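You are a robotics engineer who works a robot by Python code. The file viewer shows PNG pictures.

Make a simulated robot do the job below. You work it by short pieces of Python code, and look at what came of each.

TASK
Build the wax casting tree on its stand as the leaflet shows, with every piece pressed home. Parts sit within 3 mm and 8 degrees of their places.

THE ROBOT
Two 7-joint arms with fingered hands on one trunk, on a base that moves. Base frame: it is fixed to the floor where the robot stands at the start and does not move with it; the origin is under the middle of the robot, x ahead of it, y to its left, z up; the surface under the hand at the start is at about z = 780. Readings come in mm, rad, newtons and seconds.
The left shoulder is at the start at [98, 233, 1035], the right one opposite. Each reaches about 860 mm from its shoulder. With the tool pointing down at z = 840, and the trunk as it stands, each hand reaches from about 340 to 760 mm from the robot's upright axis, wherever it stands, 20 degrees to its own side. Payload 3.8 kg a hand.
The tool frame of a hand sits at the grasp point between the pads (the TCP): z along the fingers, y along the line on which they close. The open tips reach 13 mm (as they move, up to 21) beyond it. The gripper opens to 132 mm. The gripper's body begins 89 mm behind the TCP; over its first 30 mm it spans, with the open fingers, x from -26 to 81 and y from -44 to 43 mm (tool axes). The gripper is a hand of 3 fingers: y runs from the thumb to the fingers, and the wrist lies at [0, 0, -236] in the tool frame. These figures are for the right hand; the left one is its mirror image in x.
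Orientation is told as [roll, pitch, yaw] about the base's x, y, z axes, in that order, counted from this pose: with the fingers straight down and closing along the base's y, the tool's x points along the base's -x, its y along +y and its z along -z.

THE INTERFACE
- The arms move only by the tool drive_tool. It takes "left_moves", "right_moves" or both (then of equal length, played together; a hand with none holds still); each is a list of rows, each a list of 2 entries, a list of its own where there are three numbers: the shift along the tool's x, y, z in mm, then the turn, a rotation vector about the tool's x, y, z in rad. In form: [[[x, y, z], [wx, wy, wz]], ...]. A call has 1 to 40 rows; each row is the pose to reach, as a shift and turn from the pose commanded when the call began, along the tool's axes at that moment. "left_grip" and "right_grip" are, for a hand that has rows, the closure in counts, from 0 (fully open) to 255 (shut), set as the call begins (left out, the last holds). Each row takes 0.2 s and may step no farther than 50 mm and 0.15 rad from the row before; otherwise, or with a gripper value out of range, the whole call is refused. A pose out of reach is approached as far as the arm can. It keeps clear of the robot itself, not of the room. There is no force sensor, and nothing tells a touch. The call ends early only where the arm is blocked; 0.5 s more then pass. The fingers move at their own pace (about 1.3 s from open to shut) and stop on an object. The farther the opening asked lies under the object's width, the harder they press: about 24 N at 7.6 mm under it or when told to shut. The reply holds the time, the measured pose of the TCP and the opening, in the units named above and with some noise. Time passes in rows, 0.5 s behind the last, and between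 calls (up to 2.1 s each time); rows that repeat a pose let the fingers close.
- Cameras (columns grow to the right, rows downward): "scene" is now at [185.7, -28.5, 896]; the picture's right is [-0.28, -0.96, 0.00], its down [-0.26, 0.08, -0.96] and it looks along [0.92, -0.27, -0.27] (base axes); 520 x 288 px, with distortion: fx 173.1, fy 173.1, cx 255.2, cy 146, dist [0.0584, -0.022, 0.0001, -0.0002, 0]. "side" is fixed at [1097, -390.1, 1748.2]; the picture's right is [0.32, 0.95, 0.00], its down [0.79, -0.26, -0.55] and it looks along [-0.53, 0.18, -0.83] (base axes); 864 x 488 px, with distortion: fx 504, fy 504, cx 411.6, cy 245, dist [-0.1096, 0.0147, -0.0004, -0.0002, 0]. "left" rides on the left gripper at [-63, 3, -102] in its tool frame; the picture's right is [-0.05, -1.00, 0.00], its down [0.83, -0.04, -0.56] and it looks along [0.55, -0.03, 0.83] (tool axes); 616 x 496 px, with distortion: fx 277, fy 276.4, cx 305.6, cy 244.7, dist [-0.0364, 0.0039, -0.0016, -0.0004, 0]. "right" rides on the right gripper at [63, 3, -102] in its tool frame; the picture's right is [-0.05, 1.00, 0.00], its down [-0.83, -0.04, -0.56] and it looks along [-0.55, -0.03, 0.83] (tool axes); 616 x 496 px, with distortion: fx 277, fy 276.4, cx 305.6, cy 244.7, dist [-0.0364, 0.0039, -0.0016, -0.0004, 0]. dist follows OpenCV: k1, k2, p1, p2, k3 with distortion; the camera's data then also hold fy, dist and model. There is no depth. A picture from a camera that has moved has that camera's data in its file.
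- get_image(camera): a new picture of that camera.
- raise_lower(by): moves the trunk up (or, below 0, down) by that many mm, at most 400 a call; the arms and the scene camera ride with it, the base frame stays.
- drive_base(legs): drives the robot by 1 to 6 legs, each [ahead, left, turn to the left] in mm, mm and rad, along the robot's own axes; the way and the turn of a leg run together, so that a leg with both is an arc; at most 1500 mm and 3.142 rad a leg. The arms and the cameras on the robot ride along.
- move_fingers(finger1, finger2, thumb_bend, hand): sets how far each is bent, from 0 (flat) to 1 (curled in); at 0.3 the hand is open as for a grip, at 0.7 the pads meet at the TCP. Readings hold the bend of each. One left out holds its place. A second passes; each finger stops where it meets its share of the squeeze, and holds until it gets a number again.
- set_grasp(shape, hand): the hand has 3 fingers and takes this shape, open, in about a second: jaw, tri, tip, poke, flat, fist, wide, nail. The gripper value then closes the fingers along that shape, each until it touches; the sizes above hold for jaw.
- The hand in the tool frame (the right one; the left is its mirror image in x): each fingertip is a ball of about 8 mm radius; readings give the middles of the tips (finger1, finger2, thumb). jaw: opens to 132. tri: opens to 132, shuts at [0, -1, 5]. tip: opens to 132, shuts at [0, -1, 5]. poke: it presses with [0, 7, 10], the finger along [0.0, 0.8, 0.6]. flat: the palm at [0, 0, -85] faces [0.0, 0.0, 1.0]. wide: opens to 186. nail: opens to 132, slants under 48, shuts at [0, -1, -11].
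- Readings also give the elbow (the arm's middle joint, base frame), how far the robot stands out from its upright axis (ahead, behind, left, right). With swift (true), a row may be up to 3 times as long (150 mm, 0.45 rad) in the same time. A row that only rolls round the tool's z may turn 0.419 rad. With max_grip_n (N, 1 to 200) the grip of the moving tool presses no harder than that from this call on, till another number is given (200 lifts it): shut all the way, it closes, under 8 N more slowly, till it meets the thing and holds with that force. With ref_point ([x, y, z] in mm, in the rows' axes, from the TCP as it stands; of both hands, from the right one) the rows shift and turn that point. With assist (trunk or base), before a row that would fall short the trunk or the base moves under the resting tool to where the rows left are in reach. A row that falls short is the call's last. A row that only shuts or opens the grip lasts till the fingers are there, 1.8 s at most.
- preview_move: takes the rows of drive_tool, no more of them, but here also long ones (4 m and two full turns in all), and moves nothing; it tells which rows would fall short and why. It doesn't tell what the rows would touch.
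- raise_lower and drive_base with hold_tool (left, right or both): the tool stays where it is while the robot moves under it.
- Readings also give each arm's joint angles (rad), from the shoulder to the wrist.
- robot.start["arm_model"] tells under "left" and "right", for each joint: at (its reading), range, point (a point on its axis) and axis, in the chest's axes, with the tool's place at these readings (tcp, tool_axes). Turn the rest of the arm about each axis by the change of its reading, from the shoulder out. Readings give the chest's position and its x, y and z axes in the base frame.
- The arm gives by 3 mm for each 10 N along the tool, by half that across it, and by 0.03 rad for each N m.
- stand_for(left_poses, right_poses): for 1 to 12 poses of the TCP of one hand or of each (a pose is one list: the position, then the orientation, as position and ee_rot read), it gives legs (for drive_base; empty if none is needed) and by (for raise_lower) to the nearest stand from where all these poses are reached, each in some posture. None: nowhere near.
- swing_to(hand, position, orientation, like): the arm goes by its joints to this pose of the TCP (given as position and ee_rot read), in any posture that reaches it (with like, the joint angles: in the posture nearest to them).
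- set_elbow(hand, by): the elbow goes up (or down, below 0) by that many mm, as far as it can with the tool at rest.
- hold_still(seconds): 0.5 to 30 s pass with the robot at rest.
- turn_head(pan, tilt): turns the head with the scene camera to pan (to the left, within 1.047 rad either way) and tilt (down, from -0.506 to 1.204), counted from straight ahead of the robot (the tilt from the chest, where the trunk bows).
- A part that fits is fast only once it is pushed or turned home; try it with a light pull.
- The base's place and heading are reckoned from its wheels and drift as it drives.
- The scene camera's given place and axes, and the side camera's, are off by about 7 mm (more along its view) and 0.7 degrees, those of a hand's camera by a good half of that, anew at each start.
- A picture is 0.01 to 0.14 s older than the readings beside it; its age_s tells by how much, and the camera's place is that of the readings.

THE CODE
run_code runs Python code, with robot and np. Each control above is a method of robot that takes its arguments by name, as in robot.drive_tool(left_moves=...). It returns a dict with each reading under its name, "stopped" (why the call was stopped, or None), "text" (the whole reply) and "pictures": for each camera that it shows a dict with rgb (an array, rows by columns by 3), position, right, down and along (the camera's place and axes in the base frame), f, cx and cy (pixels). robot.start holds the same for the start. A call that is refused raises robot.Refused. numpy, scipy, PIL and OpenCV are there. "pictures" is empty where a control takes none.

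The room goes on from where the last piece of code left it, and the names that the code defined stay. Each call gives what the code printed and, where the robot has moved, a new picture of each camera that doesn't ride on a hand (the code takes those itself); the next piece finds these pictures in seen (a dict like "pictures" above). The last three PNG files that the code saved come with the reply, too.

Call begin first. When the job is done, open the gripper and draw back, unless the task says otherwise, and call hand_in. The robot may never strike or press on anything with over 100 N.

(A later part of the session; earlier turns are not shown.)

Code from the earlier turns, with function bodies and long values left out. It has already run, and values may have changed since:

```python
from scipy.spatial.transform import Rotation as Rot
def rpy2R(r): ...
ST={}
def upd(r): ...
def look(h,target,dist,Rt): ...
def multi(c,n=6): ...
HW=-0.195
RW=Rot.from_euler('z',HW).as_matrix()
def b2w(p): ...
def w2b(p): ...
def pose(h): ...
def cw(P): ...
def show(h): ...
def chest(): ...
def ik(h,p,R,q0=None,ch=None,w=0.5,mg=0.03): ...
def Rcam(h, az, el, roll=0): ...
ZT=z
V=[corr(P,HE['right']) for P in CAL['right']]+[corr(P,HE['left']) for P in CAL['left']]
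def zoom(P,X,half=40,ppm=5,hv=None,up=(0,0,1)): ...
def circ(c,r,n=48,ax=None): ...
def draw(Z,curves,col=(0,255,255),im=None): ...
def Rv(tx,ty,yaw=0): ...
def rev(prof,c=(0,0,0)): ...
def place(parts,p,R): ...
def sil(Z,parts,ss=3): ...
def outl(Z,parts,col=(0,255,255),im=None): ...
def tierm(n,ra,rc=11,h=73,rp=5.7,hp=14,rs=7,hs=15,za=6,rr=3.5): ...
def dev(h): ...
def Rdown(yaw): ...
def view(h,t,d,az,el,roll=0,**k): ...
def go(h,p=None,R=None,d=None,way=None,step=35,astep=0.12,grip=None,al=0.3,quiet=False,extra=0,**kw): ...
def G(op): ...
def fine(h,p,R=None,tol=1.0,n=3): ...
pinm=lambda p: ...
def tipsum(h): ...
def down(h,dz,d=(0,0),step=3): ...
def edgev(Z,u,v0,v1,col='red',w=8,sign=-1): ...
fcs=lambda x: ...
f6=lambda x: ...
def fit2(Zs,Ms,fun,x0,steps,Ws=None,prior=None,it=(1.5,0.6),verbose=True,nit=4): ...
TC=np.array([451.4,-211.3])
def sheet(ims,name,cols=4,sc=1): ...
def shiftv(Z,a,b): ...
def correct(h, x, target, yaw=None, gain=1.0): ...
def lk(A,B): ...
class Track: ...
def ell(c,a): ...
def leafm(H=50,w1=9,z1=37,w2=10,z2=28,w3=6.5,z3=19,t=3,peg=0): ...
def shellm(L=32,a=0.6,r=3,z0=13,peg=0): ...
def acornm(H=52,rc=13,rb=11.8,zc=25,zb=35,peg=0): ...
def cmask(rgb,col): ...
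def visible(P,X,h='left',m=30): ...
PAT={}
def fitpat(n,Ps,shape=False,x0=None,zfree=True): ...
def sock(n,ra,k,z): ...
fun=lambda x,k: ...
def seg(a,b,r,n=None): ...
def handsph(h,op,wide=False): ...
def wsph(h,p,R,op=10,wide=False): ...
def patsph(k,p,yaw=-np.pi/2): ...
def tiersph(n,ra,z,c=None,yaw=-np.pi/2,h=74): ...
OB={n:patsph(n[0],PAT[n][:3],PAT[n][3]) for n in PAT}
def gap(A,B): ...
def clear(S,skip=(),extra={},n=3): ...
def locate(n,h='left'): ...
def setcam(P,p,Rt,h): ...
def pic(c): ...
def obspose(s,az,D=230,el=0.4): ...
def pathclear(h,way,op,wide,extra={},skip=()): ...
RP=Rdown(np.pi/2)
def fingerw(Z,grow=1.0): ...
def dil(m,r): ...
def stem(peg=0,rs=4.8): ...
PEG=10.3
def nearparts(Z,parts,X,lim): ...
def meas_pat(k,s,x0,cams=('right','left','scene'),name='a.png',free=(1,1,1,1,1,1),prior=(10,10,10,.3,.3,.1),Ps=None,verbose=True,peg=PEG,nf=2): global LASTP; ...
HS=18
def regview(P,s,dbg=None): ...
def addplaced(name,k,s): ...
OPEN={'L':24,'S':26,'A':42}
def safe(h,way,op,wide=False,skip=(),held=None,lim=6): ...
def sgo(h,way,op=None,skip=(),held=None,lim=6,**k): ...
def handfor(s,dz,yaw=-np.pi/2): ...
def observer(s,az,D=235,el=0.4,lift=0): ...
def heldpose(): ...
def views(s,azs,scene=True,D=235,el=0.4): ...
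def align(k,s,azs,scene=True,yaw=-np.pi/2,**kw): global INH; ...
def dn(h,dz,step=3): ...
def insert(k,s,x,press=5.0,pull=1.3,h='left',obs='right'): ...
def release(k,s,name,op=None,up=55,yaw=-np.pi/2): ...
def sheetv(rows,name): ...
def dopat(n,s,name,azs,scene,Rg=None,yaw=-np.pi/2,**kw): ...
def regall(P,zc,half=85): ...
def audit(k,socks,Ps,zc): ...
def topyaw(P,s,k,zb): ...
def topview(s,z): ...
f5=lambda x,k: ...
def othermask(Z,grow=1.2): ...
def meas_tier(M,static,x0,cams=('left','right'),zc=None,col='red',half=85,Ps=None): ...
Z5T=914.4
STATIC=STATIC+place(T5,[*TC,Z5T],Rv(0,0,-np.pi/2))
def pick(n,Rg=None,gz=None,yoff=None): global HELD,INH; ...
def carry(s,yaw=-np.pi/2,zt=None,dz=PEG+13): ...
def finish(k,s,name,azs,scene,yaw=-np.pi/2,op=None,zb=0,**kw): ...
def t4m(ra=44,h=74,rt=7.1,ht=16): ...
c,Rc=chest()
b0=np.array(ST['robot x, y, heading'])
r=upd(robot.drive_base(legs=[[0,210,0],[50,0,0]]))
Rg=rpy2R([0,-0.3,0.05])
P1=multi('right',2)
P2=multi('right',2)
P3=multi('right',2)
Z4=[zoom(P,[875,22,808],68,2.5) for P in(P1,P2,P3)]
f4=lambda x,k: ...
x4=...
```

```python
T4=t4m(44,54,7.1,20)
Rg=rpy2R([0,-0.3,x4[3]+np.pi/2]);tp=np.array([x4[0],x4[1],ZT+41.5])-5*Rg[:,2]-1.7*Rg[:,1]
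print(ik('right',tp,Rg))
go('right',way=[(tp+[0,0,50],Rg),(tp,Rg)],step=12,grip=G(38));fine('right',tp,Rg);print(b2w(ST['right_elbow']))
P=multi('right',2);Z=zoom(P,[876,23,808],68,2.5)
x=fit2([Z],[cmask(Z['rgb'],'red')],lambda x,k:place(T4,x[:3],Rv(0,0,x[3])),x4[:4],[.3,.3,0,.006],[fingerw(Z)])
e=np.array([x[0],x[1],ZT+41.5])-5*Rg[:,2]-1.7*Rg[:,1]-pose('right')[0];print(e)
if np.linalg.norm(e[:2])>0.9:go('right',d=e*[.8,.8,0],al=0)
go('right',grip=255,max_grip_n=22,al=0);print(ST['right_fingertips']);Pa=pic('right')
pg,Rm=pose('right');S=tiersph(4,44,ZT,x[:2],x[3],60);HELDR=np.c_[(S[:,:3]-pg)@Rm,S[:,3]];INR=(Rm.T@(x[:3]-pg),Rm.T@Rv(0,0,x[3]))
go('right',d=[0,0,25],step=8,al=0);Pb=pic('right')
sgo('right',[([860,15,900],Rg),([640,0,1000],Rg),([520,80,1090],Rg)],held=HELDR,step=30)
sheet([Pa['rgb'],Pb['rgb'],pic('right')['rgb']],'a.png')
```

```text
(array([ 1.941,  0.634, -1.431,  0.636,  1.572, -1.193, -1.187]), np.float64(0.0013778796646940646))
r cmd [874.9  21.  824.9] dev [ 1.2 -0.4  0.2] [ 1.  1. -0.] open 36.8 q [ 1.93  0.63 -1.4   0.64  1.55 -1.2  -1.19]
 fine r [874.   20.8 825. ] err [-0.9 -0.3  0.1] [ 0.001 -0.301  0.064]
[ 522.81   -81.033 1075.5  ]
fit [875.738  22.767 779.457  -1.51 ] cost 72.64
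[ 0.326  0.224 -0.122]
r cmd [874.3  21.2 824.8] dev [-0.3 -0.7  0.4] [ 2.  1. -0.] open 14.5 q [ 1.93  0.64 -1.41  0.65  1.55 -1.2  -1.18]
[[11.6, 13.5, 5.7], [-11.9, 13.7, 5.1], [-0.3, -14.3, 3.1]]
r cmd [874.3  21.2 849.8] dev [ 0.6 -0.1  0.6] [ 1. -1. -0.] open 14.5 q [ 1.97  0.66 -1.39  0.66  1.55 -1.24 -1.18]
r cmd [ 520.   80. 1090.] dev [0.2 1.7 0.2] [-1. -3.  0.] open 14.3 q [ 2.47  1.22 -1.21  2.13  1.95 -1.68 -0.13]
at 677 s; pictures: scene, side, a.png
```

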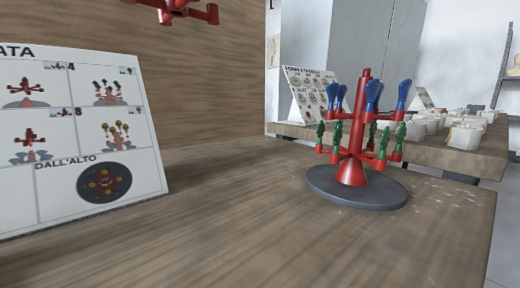

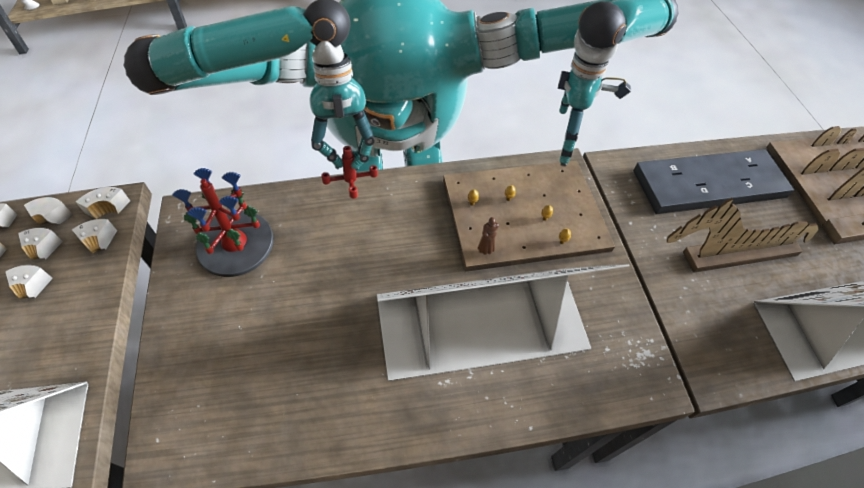

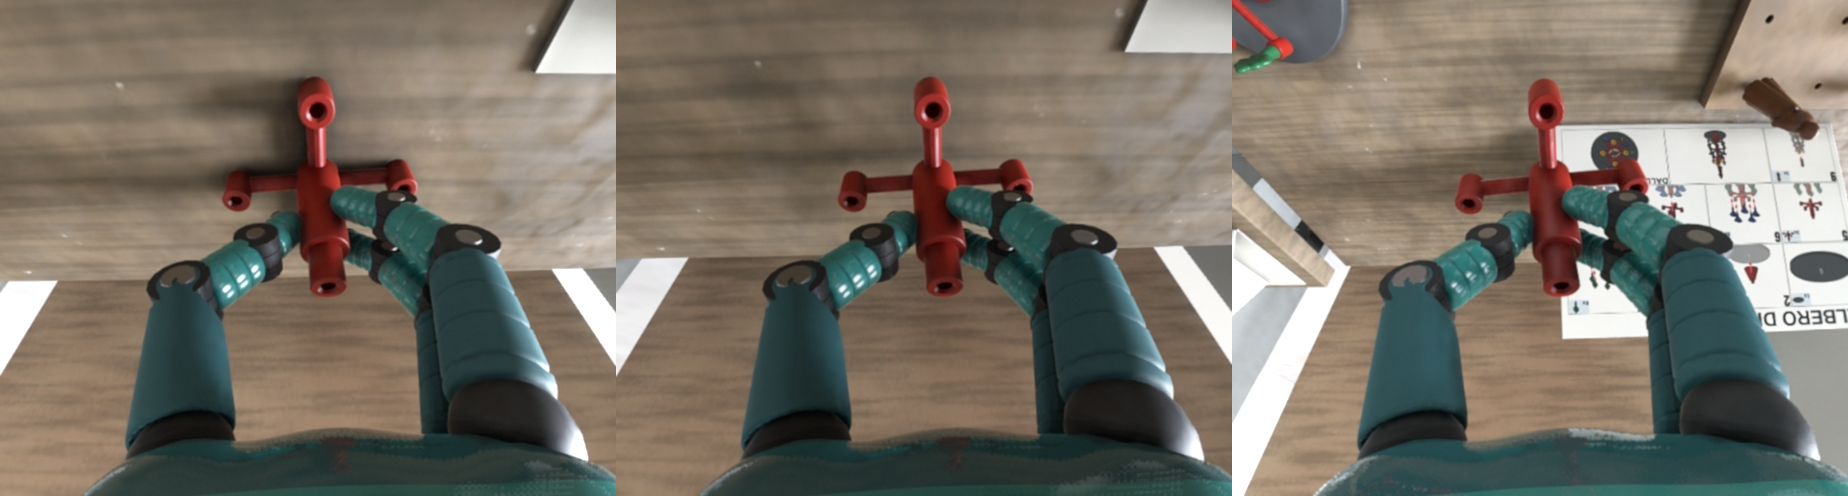

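```python
r=upd(robot.drive_base(legs=[[-50,0,0],[0,-215,0]]));print(r['stopped'],ST['robot x, y, heading'],b0,chest()[0])
r=upd(robot.raise_lower(by=65,hold_tool='both'));print(r['stopped'],chest(),ST['trunk travel left (down, up)'])
CMD={h:pose(h) for h in('left','right')};show('right');show('left')
upd(robot.set_grasp(shape='wide',hand='left'))
Rt=Rcam('left',-1.75,0.25);pl=look('left',[*TC,985],255,Rt);print(ik('left',pl,Rt),pl)
sgo('right',[([460,-200,1100],CMD['right'][1])],held=HELDR)
sgo('left',[(pl+[0,150,30],Rt),(pl,Rt)])
upd(robot.turn_head(pan=-0.5,tilt=0.3))
Ps=[multi(c,2) for c in('left','right','scene')]
Zs=[zoom(P,[*TC,930],130,1.8) for P in Ps]
sheet([outl(z,STATIC) for z in Zs],'a.png',3,1.3)
```

```text
None [4.9, -315.9, -0.195] [   4.7   -312.6     -0.192] [ 104.098  -16.645 1078.6  ]
None (array([  77.664,  -15.444, 1148.8  ]), array([[ 0.958,  0.001,  0.286],
       [-0.001,  1.   , -0.   ],
       [-0.286,  0.   ,  0.958]])) [-445.0, 37.0]
right [ 470.7 -129.5 1088.9] [ 0.    -0.298  0.06 ] open 14.7 q [ 2.21  1.19 -1.35  2.19  1.79 -1.5  -0.13] elb [ 351. -430. 1310.]
left [ 421.   299.1 1061.9] [ 0.004 -0.001  1.201] open 124.1 q [ 2.06  1.76 -1.43  2.2  -1.15  1.62  0.52] elb [ 214.  512. 1270.]
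(array([ 1.864,  0.953, -1.371,  1.924, -1.08 ,  0.817,  1.039]), np.float64(0.0016266756991507754)) [ 470.264  -80.912 1015.336]
r cmd [ 460. -200. 1100.] dev [-0.1  0.9  1.2] [ 1. -1.  0.] open 14.7 q [ 2.2   1.44 -1.33  2.27  1.85 -1.52 -0.3 ]
l cmd [ 470.3  -80.9 1015.3] dev [ 0.3  0.9 -2. ] [ 0.  2. -1.] open 185.5 q [ 1.97  0.96 -1.51  1.93 -0.98  0.73  0.97]
at 687 s; pictures: scene, side, a.png
```

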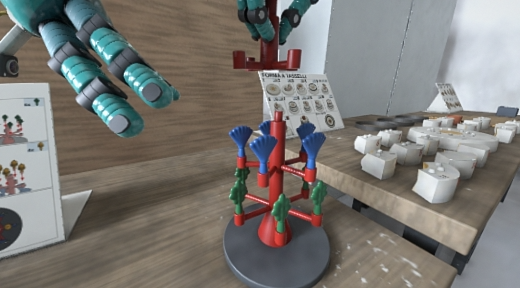

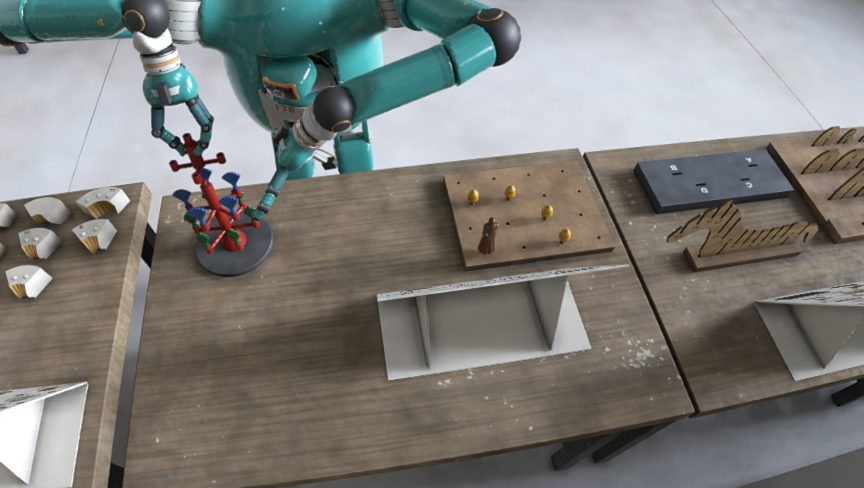

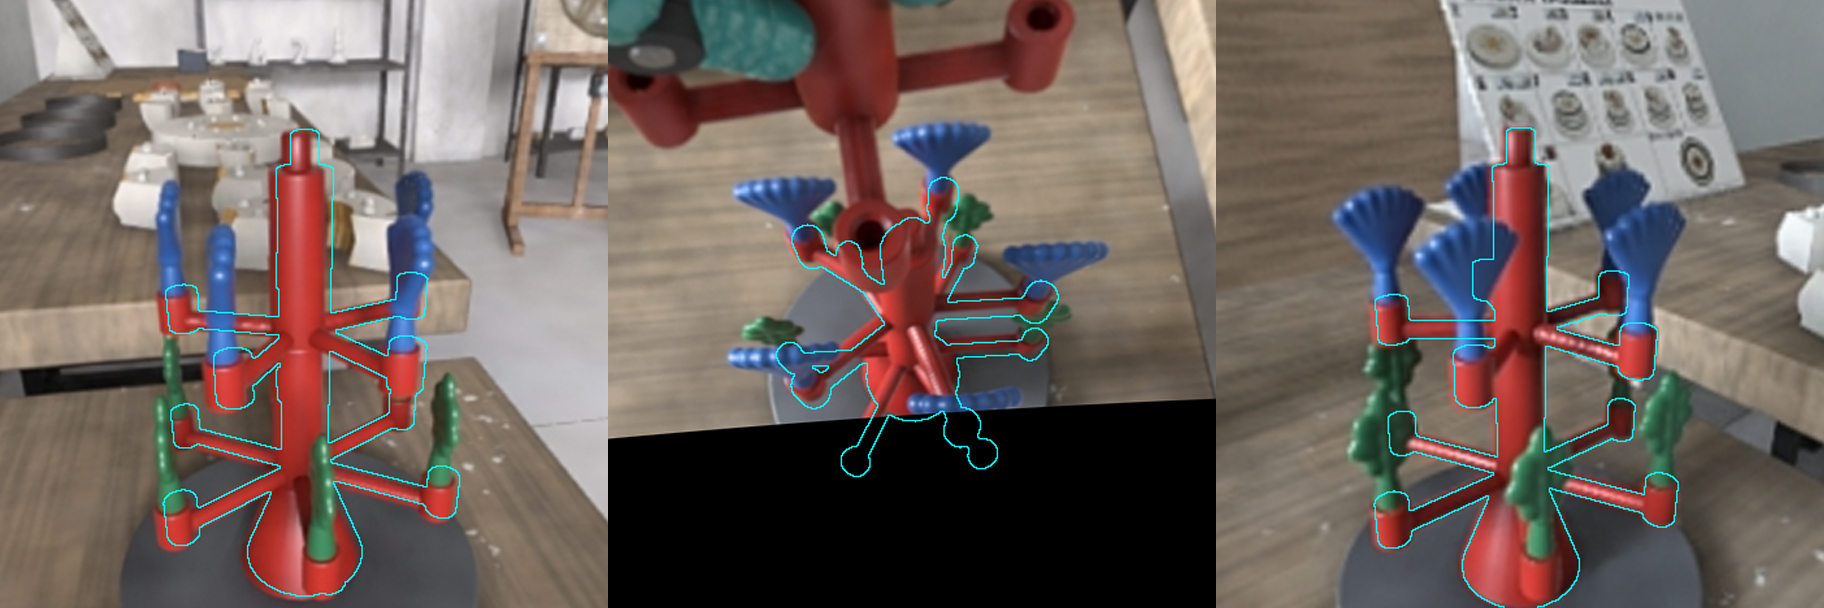

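```python
Zs=[zoom(P,[*TC,900],100,2) for P in Ps[:2]];C3=np.array([*TC,0]);rel=[a-C3 for a in STATIC]
Ws=[fingerw(z)*othermask(z)*dil(sil(z,STATIC)>.5,12)*(z['rgb'].sum(2)>0) for z in Zs]
Ws[1]*=1-dil(sil(Zs[1],place(T4,pose('right')[0]+pose('right')[1]@INR[0],pose('right')[1]@INR[1]))>.5,10)
x=fit2(Zs,[cmask(z['rgb'],'red') for z in Zs],lambda x,k:place(rel,C3+x[:3],Rv(0,0,x[3])),[0,0,0,0],[.4,.4,.4,.008],Ws,it=(2.5,1))
cb={h:(w2b(CMD[h][0]),RW@CMD[h][1]) for h in CMD};tb=w2b(C3+[x[0],x[1],0])
HW+=x[3]*0.5;RW=Rot.from_euler('z',HW).as_matrix();OW=tb-RW@C3
CMD={h:(b2w(cb[h][0]),RW.T@cb[h][1]) for h in cb}
Z4T=Z5T+74
Rq=Rv(0,0,-np.pi/2)@INR[1].T;q=np.array([*TC,Z4T+26])-Rq@INR[0]
sgo('right',[(q+[0,0,25],Rq),(q,Rq)],held=HELDR,lim=3,step=12);fine('right',q,Rq)
Rt=Rcam('left',-1.62,0.12);pl=look('left',[*TC,1000],225,Rt);sgo('left',[(pl,Rt)])
xt,Ps=meas_tier(T4,STATIC,[*TC,Z4T+26,0,0,-1.571],zc=Z4T-5)
```

```text
fit [3.449 2.71  0.893 0.003] cost 107.61
r cmd [ 449.6 -213.4 1060.1] dev [ 0.1 -1.1  1.1] [-3.  1.  2.] open 14.7 q [ 2.12  1.47 -1.37  2.37  1.74 -1.45 -0.2 ]
 fine r [ 449.6 -212.6 1059.6] err [-0.   0.8 -0.5] [ 0.009 -0.305  0.001]
l cmd [ 452.8 -106.5 1009.3] dev [-0.7 -1.4 -0.5] [ 3. -3.  2.] open 185.5 q [ 2.    0.97 -1.62  2.06 -1.14  0.43  1.23]
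fit [ 454.352 -210.849 1012.967   -0.067    0.003   -1.519   -0.002   -1.556   -0.11    -1.045] cost 394.99
base off [2.95 0.45] z 1013.0 tilt deg [-3.85  0.18] yaw -87.04 shifts [-0.  -1.6 -0.1 -1. ]
at 691 s; pictures: scene, side, a.png
```

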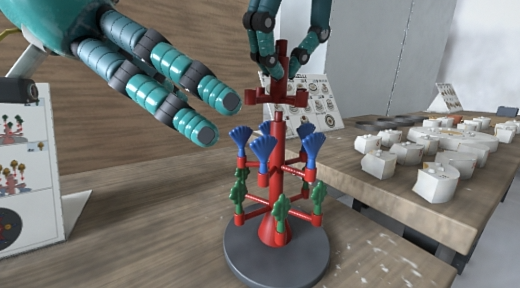

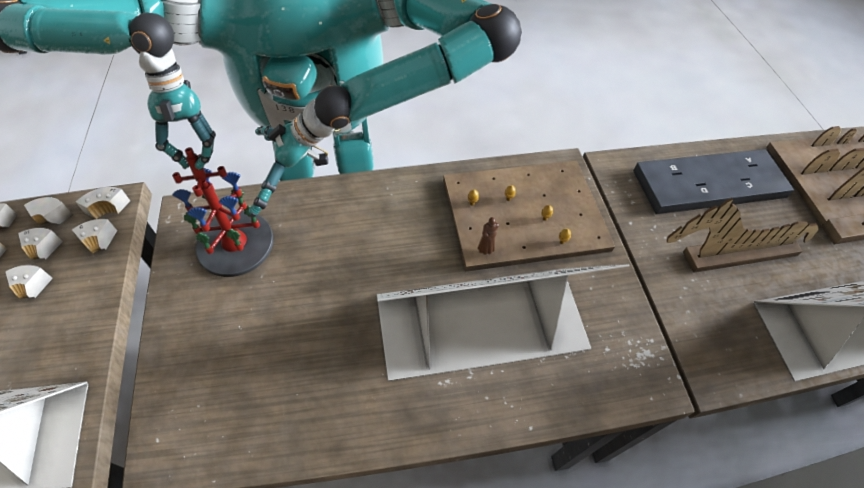

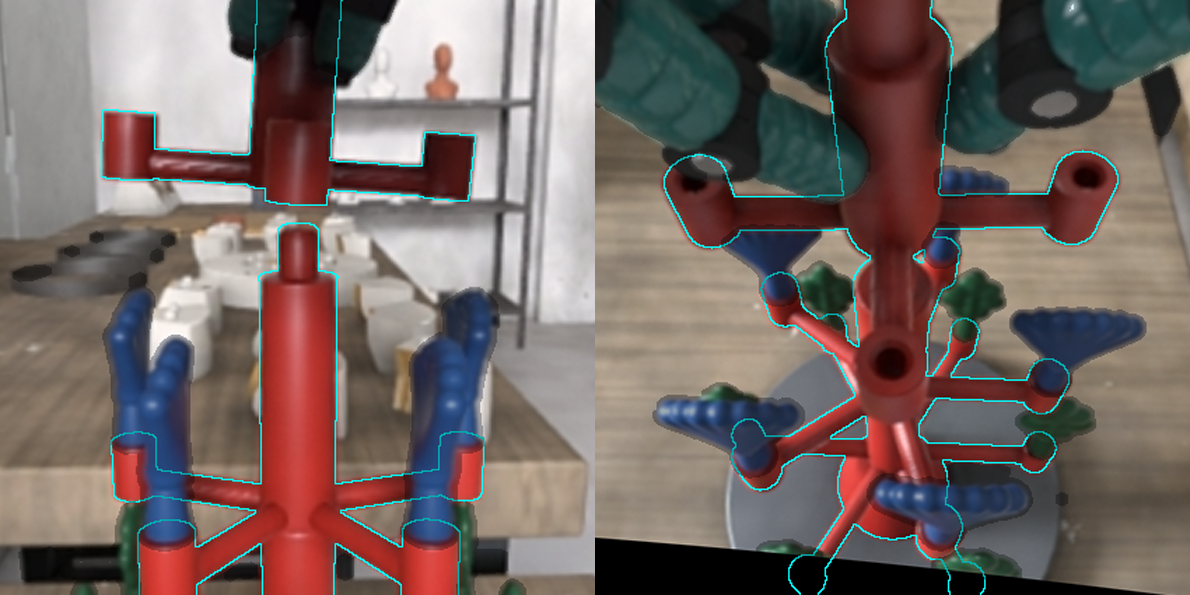

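```python
correct('right',xt,[*TC,Z4T+19],-np.pi/2)
for i in range(4):
    xt,Ps=meas_tier(T4,STATIC,[*TC,Z4T+19,0,0,-1.571],zc=Z4T+5);e=TC-xt[:2]
    if np.linalg.norm(e)<0.7 and np.abs(xt[3:5]).max()<0.015:break
    if np.abs(xt[3:5]).max()>0.012:correct('right',xt,[*TC,Z4T+19],-np.pi/2)
    else:go('right',d=[*(e*0.85),0],al=0,quiet=True)
```

```text
r cmd [ 449.6 -214.8 1054. ] dev [ 0.6 -0.9 -0.5] [ 5. -0.  2.] open 14.0 q [ 2.1   1.45 -1.38  2.32  1.79 -1.46 -0.19]
fit [ 452.395 -211.67  1006.557    0.002   -0.003   -1.572    0.185   -1.679    1.852   -0.558] cost 253.31
base off [ 1.   -0.37] z 1006.6 tilt deg [ 0.11 -0.16] yaw -90.1 shifts [ 0.2 -1.7  1.9 -0.6]
fit [ 451.534 -211.581 1006.786    0.011   -0.002   -1.574    0.062   -1.486    0.546   -0.403] cost 255.39
base off [ 0.13 -0.28] z 1006.8 tilt deg [ 0.66 -0.13] yaw -90.16 shifts [ 0.1 -1.5  0.5 -0.4]
at 692 s; pictures: scene, side, a.png
```

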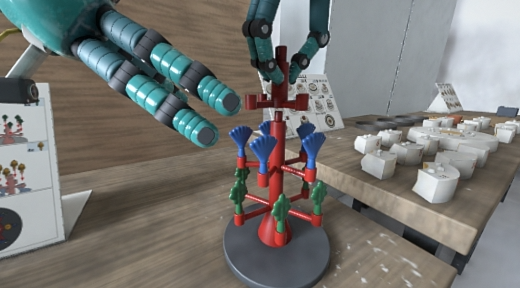

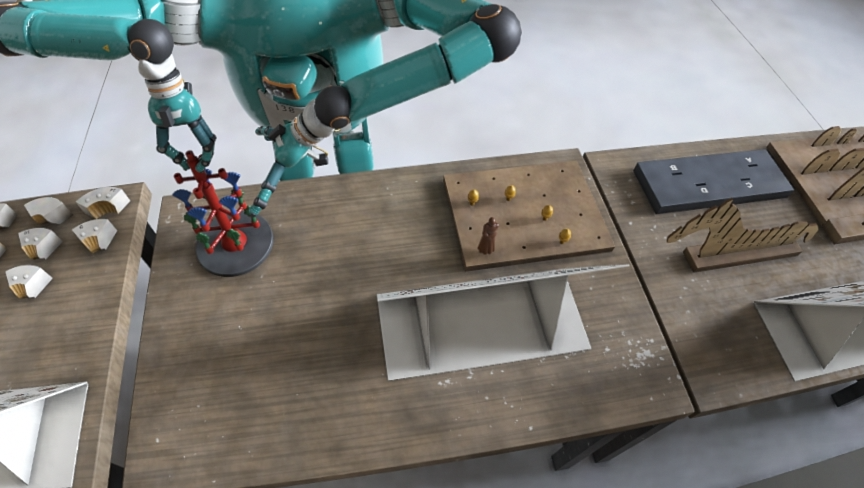

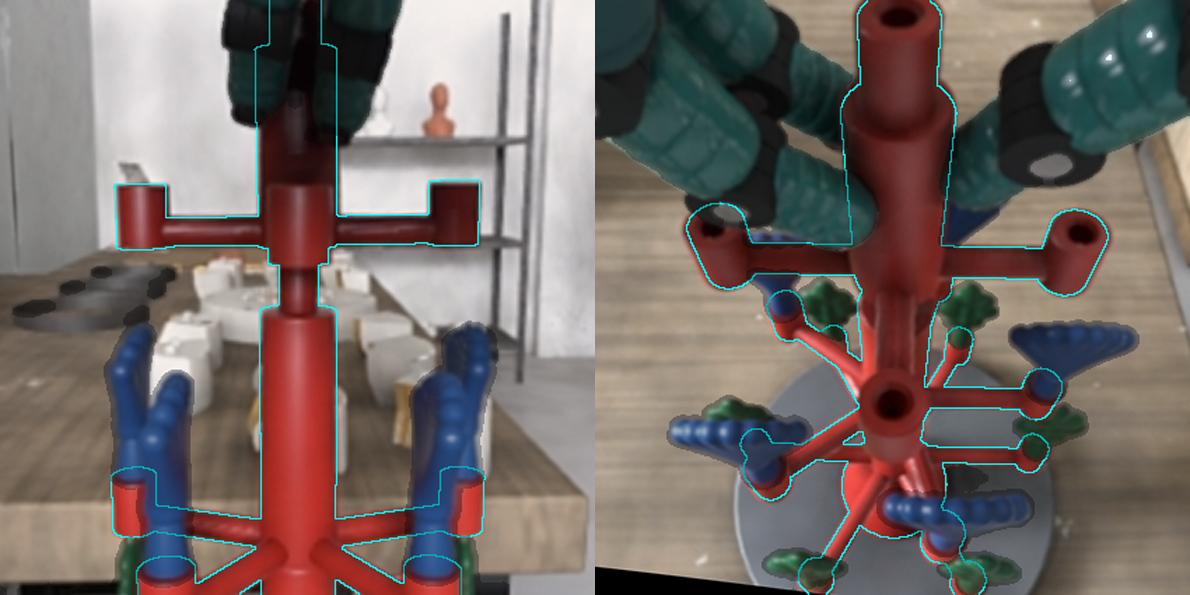

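```python
d0=dev('right')[0][2];rem=xt[2]-Z4T
for dz in(rem-14,4,4,3,2):
    down('right',dz)
    if dev('right')[0][2]-d0>3.2:break
xt,Ps=meas_tier(T4,STATIC,[*TC,Z4T+1,0,0,-1.571],zc=Z4T)
```

```text
cmd z 1049.6 meas [ 448.5 -215.8 1049.6] dev [-0.3 -1.3 -0. ] rot [ 5. -1.  3.] open 14.0 [ 13.5   5.7  13.7   5.1 -15.1   3.1]
cmd z 1045.6 meas [ 448.4 -215.3 1046.8] dev [-0.4 -0.8  1.2] rot [ 5. -1.  3.] open 14.0 [ 13.5   5.7  13.7   5.1 -15.1   3.1]
cmd z 1041.6 meas [ 448.4 -214.6 1043.3] dev [-0.4 -0.1  1.7] rot [ 5. -1.  3.] open 14.0 [ 12.7   5.4  13.7   5.1 -15.1   3.1]
cmd z 1038.6 meas [ 447.3 -214.  1037.8] dev [-1.5  0.5 -0.8] rot [ 5. -0.  3.] open 14.0 [ 12.7   5.4  13.7   5.1 -15.1   3.1]
cmd z 1036.6 meas [ 448.  -214.1 1036.9] dev [-0.8  0.3  0.3] rot [ 5. -1.  3.] open 14.0 [ 12.7   5.4  13.7   5.1 -15.1   3.1]
fit [ 451.277 -211.481  989.626    0.005   -0.004   -1.572    0.199   -1.526    0.522    0.086] cost 198.93
base off [-0.12 -0.18] z 989.6 tilt deg [ 0.28 -0.2 ] yaw -90.06 shifts [ 0.2 -1.5  0.5  0.1]
at 695 s; pictures: scene, side, a.png
```

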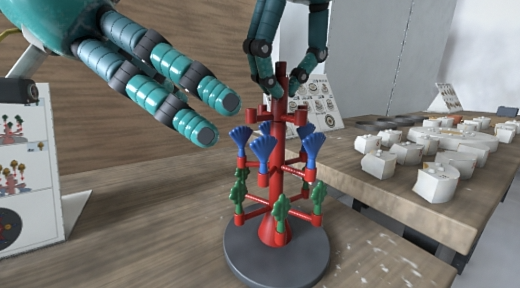

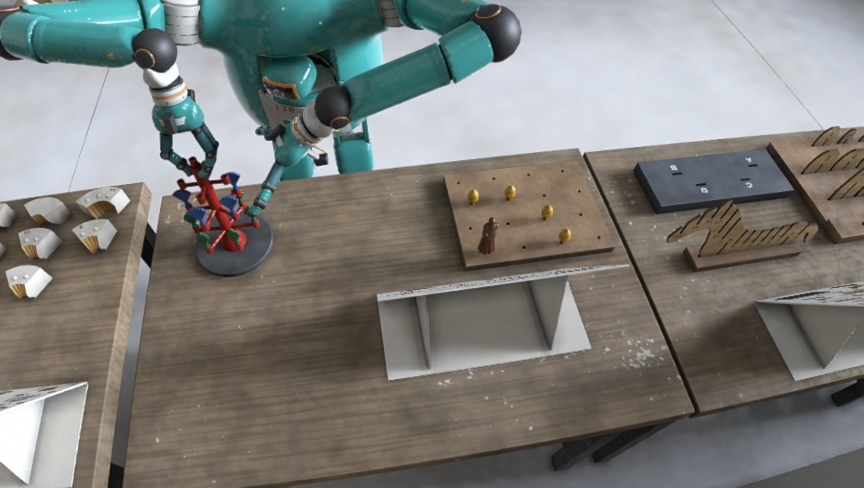

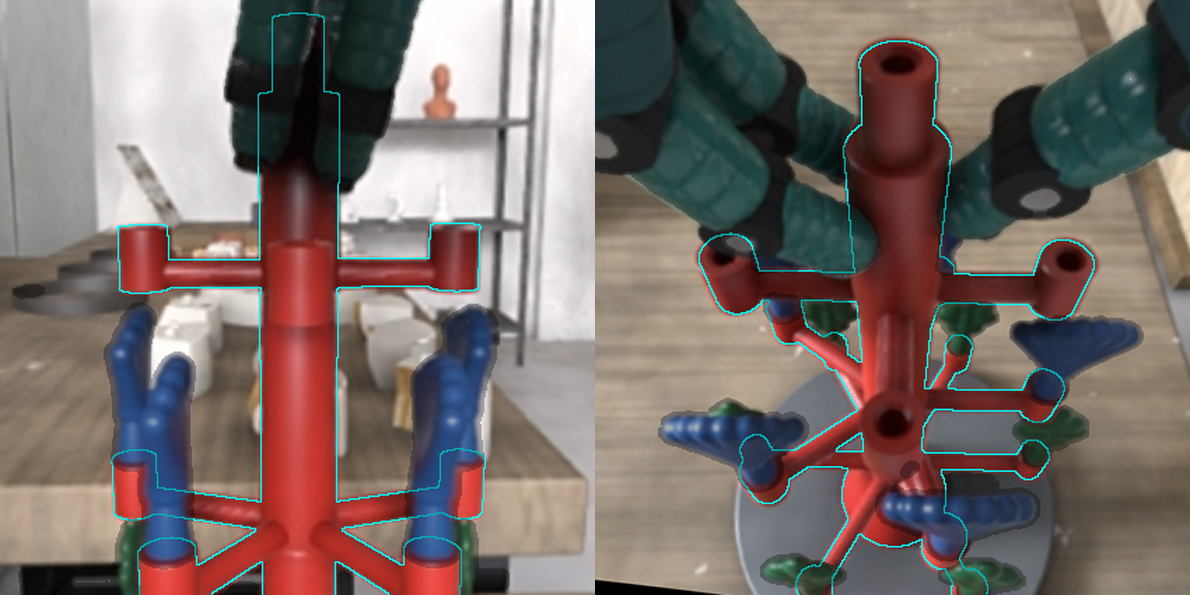

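```python
tk=Track('left',[(sock(4,44,1,Z4T+9),14,14,'red'),(sock(4,44,3,Z4T+9),14,14,'red'),(sock(5,55,2,Z5T+6),14,14,'red')]);ims=[]
for dz in(2,2,2,2,-6.5,-2.3,2.3+5,-5):
    down('right',dz);print('      ',tk().round(2).ravel());ims.append(zoom(tk.last,[*TC,Z4T],16,7,hv=14)['rgb'])
sheet(ims,'a.png',8)
```

```text
cmd z 1034.6 meas [ 448.1 -214.2 1034.1] dev [-0.7  0.2 -0.5] rot [ 5. -1.  3.] open 14.0 [ 12.7   5.4  13.7   5.1 -15.1   3.1]
       [ 0.18 -1.22  0.22 -1.78  0.05 -0.03]
cmd z 1032.6 meas [ 448.4 -214.5 1034.6] dev [-0.3 -0.   2. ] rot [ 3. -5.  3.] open 14.0 [ 12.3   4.4  13.7   5.1 -15.1   3.1]
       [-0.29 -1.75 -0.21 -1.36 -0.   -0.05]
cmd z 1030.6 meas [ 448.7 -214.2 1034.3] dev [-0.1  0.2  3.7] rot [ 5. -7.  4.] open 14.1 [ 12.3   4.4  13.9   4.1 -15.1   3.1]
       [-0.68 -1.88 -0.65 -1.36 -0.34 -0.12]
cmd z 1028.6 meas [ 448.8 -214.1 1034.2] dev [-0.   0.3  5.6] rot [ 4. -8.  0.] open 14.6 [ 12.3   4.4  13.1   4.1 -15.1   3.1]
       [-0.96 -1.78 -0.86 -1.24 -0.5  -0.04]
cmd z 1035.1 meas [ 448.2 -214.3 1034.8] dev [-0.6  0.1 -0.3] rot [ 2. -3.  1.] open 14.5 [ 12.3   4.4  14.    4.1 -15.1   3.1]
       [ 0.26 -1.69  0.39 -1.38  0.36 -0.12]
cmd z 1037.4 meas [ 448.  -214.3 1035. ] dev [-0.8  0.1 -2.4] rot [ 2. -2.  1.] open 14.3 [ 12.3   4.4  14.    4.1 -15.1   3.1]
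       [ 0.32 -1.95  0.4  -1.71  0.39 -0.38]
cmd z 1030.1 meas [ 448.2 -214.  1034.3] dev [-0.5  0.4  4.2] rot [ 6. -8.  2.] open 14.5 [ 12.3   4.4  14.    4.1 -15.1   3.1]
       [-0.4  -1.77 -0.26 -1.49 -0.19 -0.17]
cmd z 1035.1 meas [ 448.1 -214.2 1034.7] dev [-0.7  0.2 -0.4] rot [ 4. -3.  1.] open 14.4 [ 12.3   4.4  14.    4.1 -15.1   3.1]
       [ 0.2  -1.23  0.38 -0.96  0.23  0.15]
at 699 s; pictures: scene, side, a.png
```

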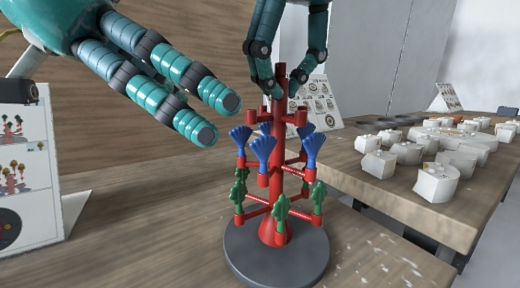

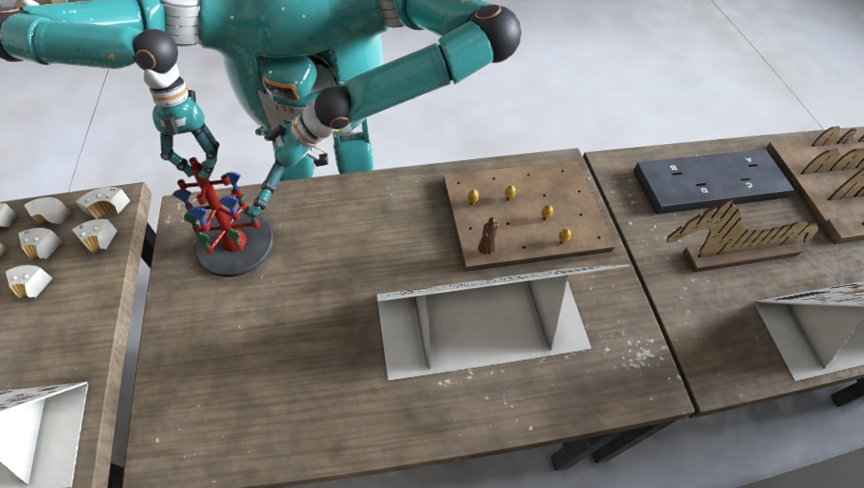

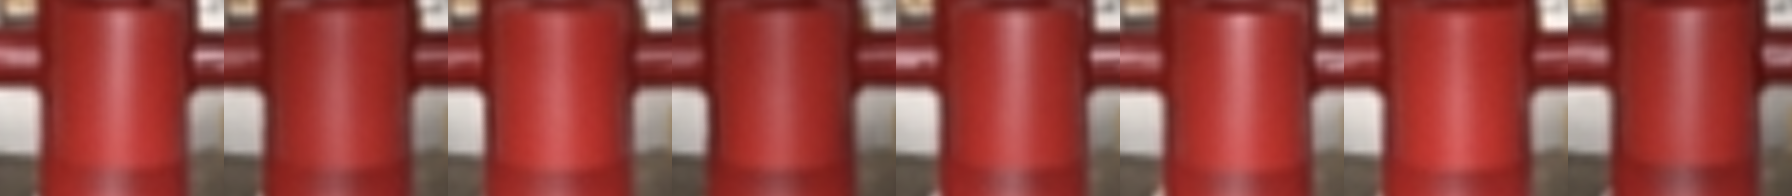

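```python
go('right',grip=G(44),al=0,quiet=True);go('right',d=[0,0,75],step=20,al=0.5)
xt4,Ps=meas_tier(T4,STATIC,[*TC,Z4T,0,0,-1.571],zc=Z4T+5)
Z4T=988.0
STATIC=STATIC+place(T4,[*TC,Z4T],Rv(0,0,-np.pi/2));OB['t4']=np.r_[tiersph(4,44,Z4T,h=54),seg((*TC,Z4T+54),(*TC,Z4T+70),7.5)]
S4=[sock(4,44,k,Z4T+HS) for k in range(4)]
ex={'a%d'%k:patsph('A',S4[k]) for k in range(4)}
for k,s in enumerate(S4):
    for yaw in((np.pi/2,) if k%2==0 else(0,np.pi)):
        R=Rdown(yaw);p=s+[0,0,35]
        q,e=ik('left',p,R,[2.5,0.3,-1.3,1.3,-1.2,1.5,yaw-0.2]);q2,e2=ik('left',p+[0,0,95],R,q)
        print(k,s.round(),round(yaw,1),'reach',round(e),round(e2),q2.round(2),clear(wsph('left',p,R,17),['a%d'%k],ex,2),clear(wsph('left',p,R,34),['a%d'%k],ex,2))
for n in('A1','A2','A3','A4'):
    p=PAT[n][:3]+[0,0,35];q,e=ik('left',p,RP,[2.0,2,-1.4,1.8,-1.3,1.5,0.3]);print(n,round(e),q.round(2),clear(wsph('left',p,RP,40),[n],n=2))
```

```text
r cmd [ 448.8 -214.4 1110.1] dev [-2.1  1.1  2.2] [ 4. -1.  3.] open 45.3 q [ 2.15  1.44 -1.3   2.23  1.9  -1.57 -0.24]
fit [ 451.577 -211.956  987.751   -0.      -0.012   -1.563   -0.877   -1.816    0.9      0.108] cost 157.92
base off [ 0.18 -0.66] z 987.8 tilt deg [-0.03 -0.7 ] yaw -89.58 shifts [-0.9 -1.8  0.9  0.1]
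0 [ 451. -255. 1006.] 1.6 reach 0 0 [ 2.47 -0.08 -1.34  0.56 -1.09  1.77  1.22] [('a3', 13), ('t4', 17)] [('a3', 11), ('t4', 22)]
1 [ 495. -211. 1006.] 0 reach 0 0 [ 2.4   0.05 -1.37  0.66 -1.11  1.76 -0.4 ] [('a2', 13), ('t4', 17)] [('a2', 11), ('t4', 22)]
1 [ 495. -211. 1006.] 3.1 reach 0 0 [ 2.4   0.05 -1.37  0.66 -1.11  1.76  2.74] [('a0', 13), ('t4', 17)] [('a0', 11), ('t4', 22)]
2 [ 451. -167. 1006.] 1.6 reach 0 0 [ 2.39  0.31 -1.37  1.19 -1.05  1.66  1.42] [('a3', 13), ('t4', 17)] [('a3', 11), ('t4', 22)]
3 [ 407. -211. 1006.] 0 reach 0 0 [ 2.44  0.19 -1.34  1.14 -1.03  1.65 -0.07] [('a2', 13), ('t4', 17)] [('a2', 11), ('t4', 22)]
3 [ 407. -211. 1006.] 3.1 reach 0 0 [ 2.67  0.2  -1.71  1.14 -0.65  1.45  2.9 ] [('a0', 13), ('t4', 17)] [('a0', 11), ('t4', 22)]
A1 0 [ 1.55  1.7  -1.7   2.16 -1.63  1.05  0.8 ] [('F', 49), ('A2', 61)]
A2 0 [ 1.54  1.83 -1.77  1.99 -1.51  0.99  0.45] [('A3', 56), ('A1', 63)]
A3 0 [ 1.49  1.68 -1.7   1.56 -1.31  1.05  0.12] [('A4', 17), ('A2', 44)]
A4 0 [ 1.44  1.47 -1.59  1.17 -1.25  1.17 -0.05] [('A3', 9), ('leaflet', 31)]
at 702 s; pictures: scene, side, a.png
```

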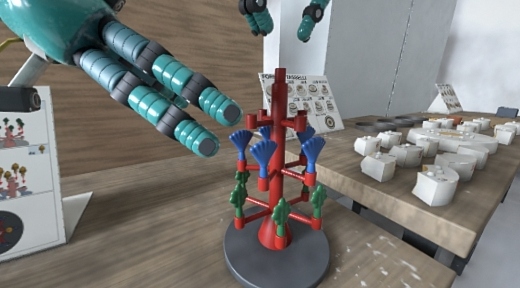

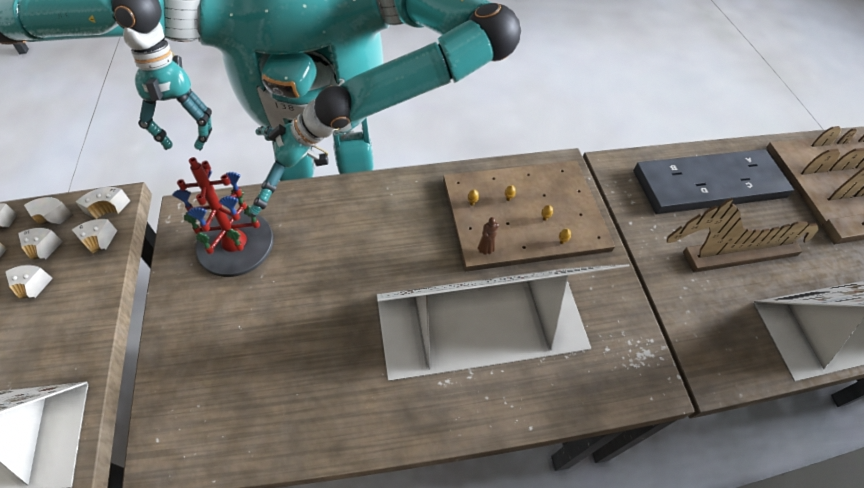

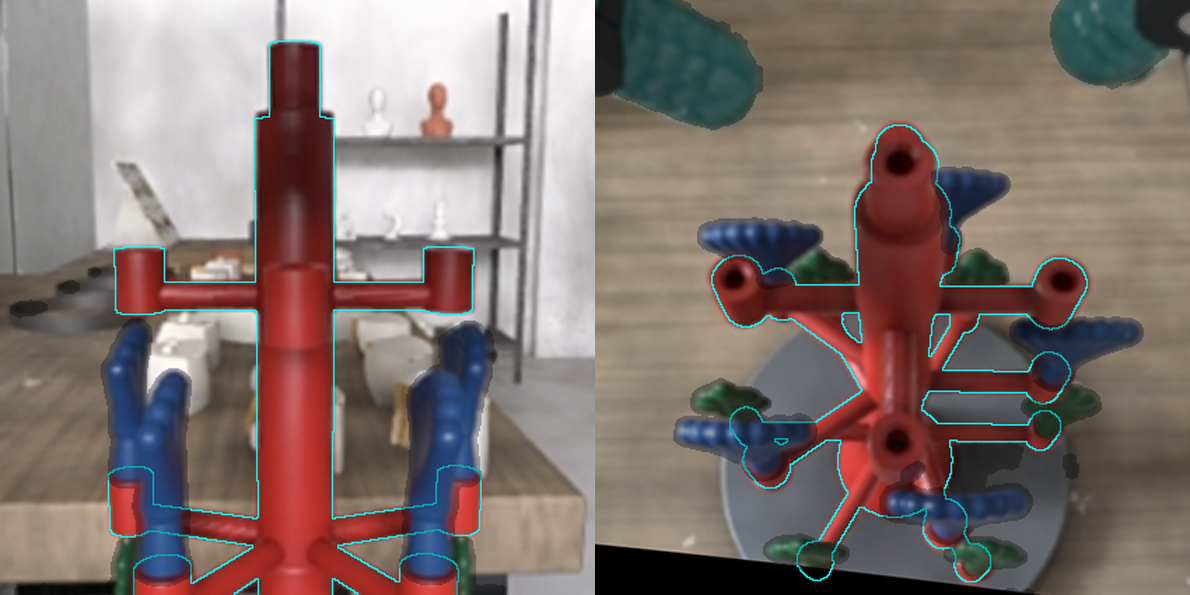

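```python
sgo('left',[(CMD['left'][0]+[0,120,40],CMD['left'][1]),([450,220,1050],RP)],quiet=True)
upd(robot.set_grasp(shape='jaw',hand='left'))
sgo('right',[([440,-330,1120],Rcam('right',1.3,0.6))],quiet=True);upd(robot.set_grasp(shape='wide',hand='right'))
upd(robot.turn_head(pan=-0.58,tilt=0.15))
def carry(s,yaw=-np.pi/2,zt=None,dz=PEG+13):
    p,R=CMD['left'];q,Rq=handfor(s,dz,yaw);zt=zt or q[2]+62;xs=q[0] if abs(q[0]-TC[0])>30 or q[1]>TC[1]+30 else TC[0]-45
    way=[(p*[1,1,0]+[0,0,985],R),([min(p[0],470),p[1],995],R),([440,min(p[1],280),1020],R),([xs,q[1]+200,zt],Rq),([xs,q[1],zt],Rq),([q[0],q[1],zt-10],Rq),(q+[0,0,18],Rq)]
    sgo('left',way,held=HELD,quiet=True,step=40,lim=4);sgo('left',[(q,Rq)],held=HELD,lim=2,step=10,quiet=True);fine('left',q,Rq,tol=1.5,n=1)
OPEN['A']=38
s=S4[1];im=pick('A3',RP);sheet([im],'b.png');observer(s,1.4,D=235,lift=10);carry(s,yaw=-np.pi)
x,ims=align('A',s,[1.4],True);sheet(ims,'a.png',5)
```

```text
seen [486.72 515.29 801.    -1.57] prior [486.39 517.85 801.    -1.57]
 fine l [487.4 515.5 835.7] err [-0.4 -1.1 -0.3] [-0.004  0.003  1.57 ]
 off [ 0.02 -0.44  0.  ]
l cmd [488.1 515.6 836. ] dev [-0.7  0.9  0.5] [-5. -7. -2.] open 17.8 q [ 1.5   1.66 -1.76  1.54 -1.3   1.02  0.11]
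l cmd [488.1 515.6 907. ] dev [-2.2  0.5 -1.6] [-3. -6. -0.] open 17.6 q [ 1.59  1.75 -1.67  1.59 -1.3   1.2   0.12]
 opening 17.6 inhand [ 1.3  1.5 35.5]
 fine l [ 497.7 -214.1 1064.2] err [ 0.8 -1.5 -0.6] [-0.007  0.003 -0.001]
  tip-socket [ 0.29  2.69 16.4 ] collar [ 0.94  1.94 26.65] lean deg [ 3.6 -4.2] yaw -180.0 [-0.3 -0.5  0.2]
l cmd [ 492.9 -212.5 1053.1] dev [ 1.1  0.3 -0.6] [ 1.  3. -1.] open 17.0 q [ 2.19  0.17 -1.37  1.08 -1.27  1.5  -0.2 ]
  tip-socket [-0.51  1.12  4.25] collar [-0.41  0.99 14.55] lean deg [ 0.5 -0.7] yaw 179.9 [-0.8 -0.9  0.5]
  tip-socket [-0.57  0.59  4.19] collar [-0.5   0.44 14.49] lean deg [ 0.4 -0.9] yaw 179.9 [-0.5 -1.1  0.5]
  tip-socket [ 0.06 -0.16  3.98] collar [ 0.15 -0.28 14.27] lean deg [ 0.5 -0.7] yaw 179.9 [-0.7 -0.9  0.2]
at 736 s; pictures: scene, side, b.png, a.png
```

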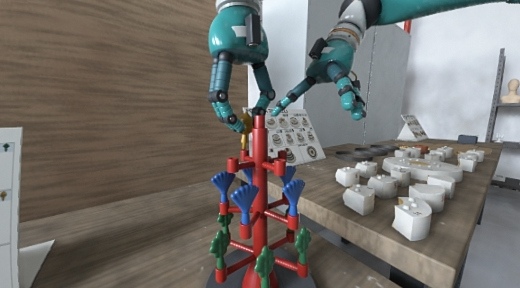

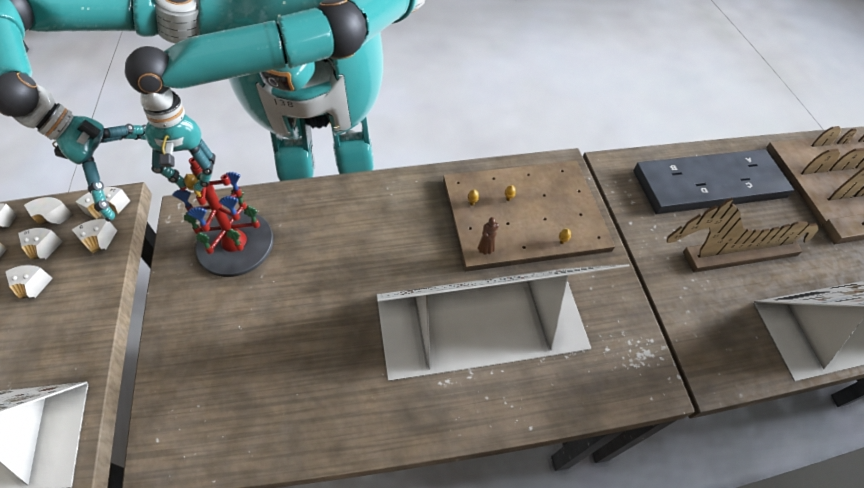

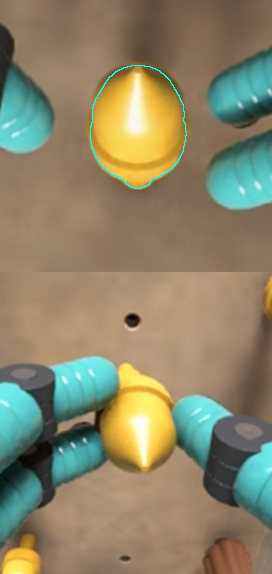

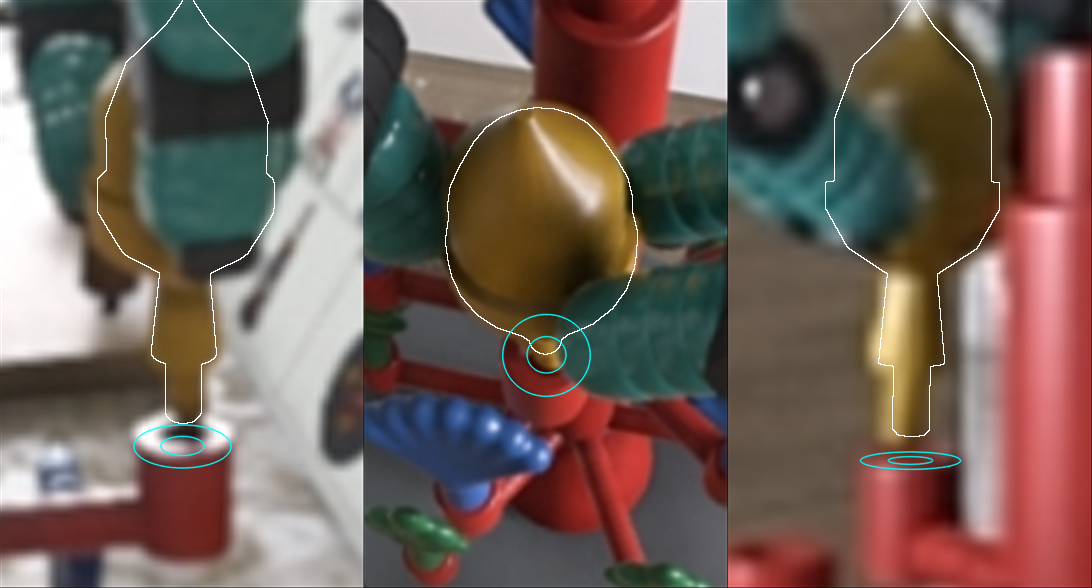

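```python
Pa=views(s,[1.15,1.95],True)
Pr=[regview(P,s) for P in Pa]
Zs=[zoom(P,s+[0,0,22],24,6,hv=40) for P in Pr]
def ym(rgb):
    a=rgb.astype(np.float32);r,g,b=a[...,0],a[...,1],a[...,2];return np.clip(np.minimum(((g-b)/(g+b+10)-0.13)/0.14,((r-g)/(r+g+10)+0.02)/0.04),0,1)
sheetv([[draw(z,[circ(s,3.2),circ(s,7.2),np.array([s,s+[0,0,70]])]) for z in Zs],[np.repeat((np.hstack([cmask(z['rgb'],'yellow')[::2,::2],ym(z['rgb'])[::2,::2]])*255).astype(np.uint8)[...,None],3,2) for z in Zs]],'a.png')
```

```text
at 739 s; pictures: scene, side, a.png
```

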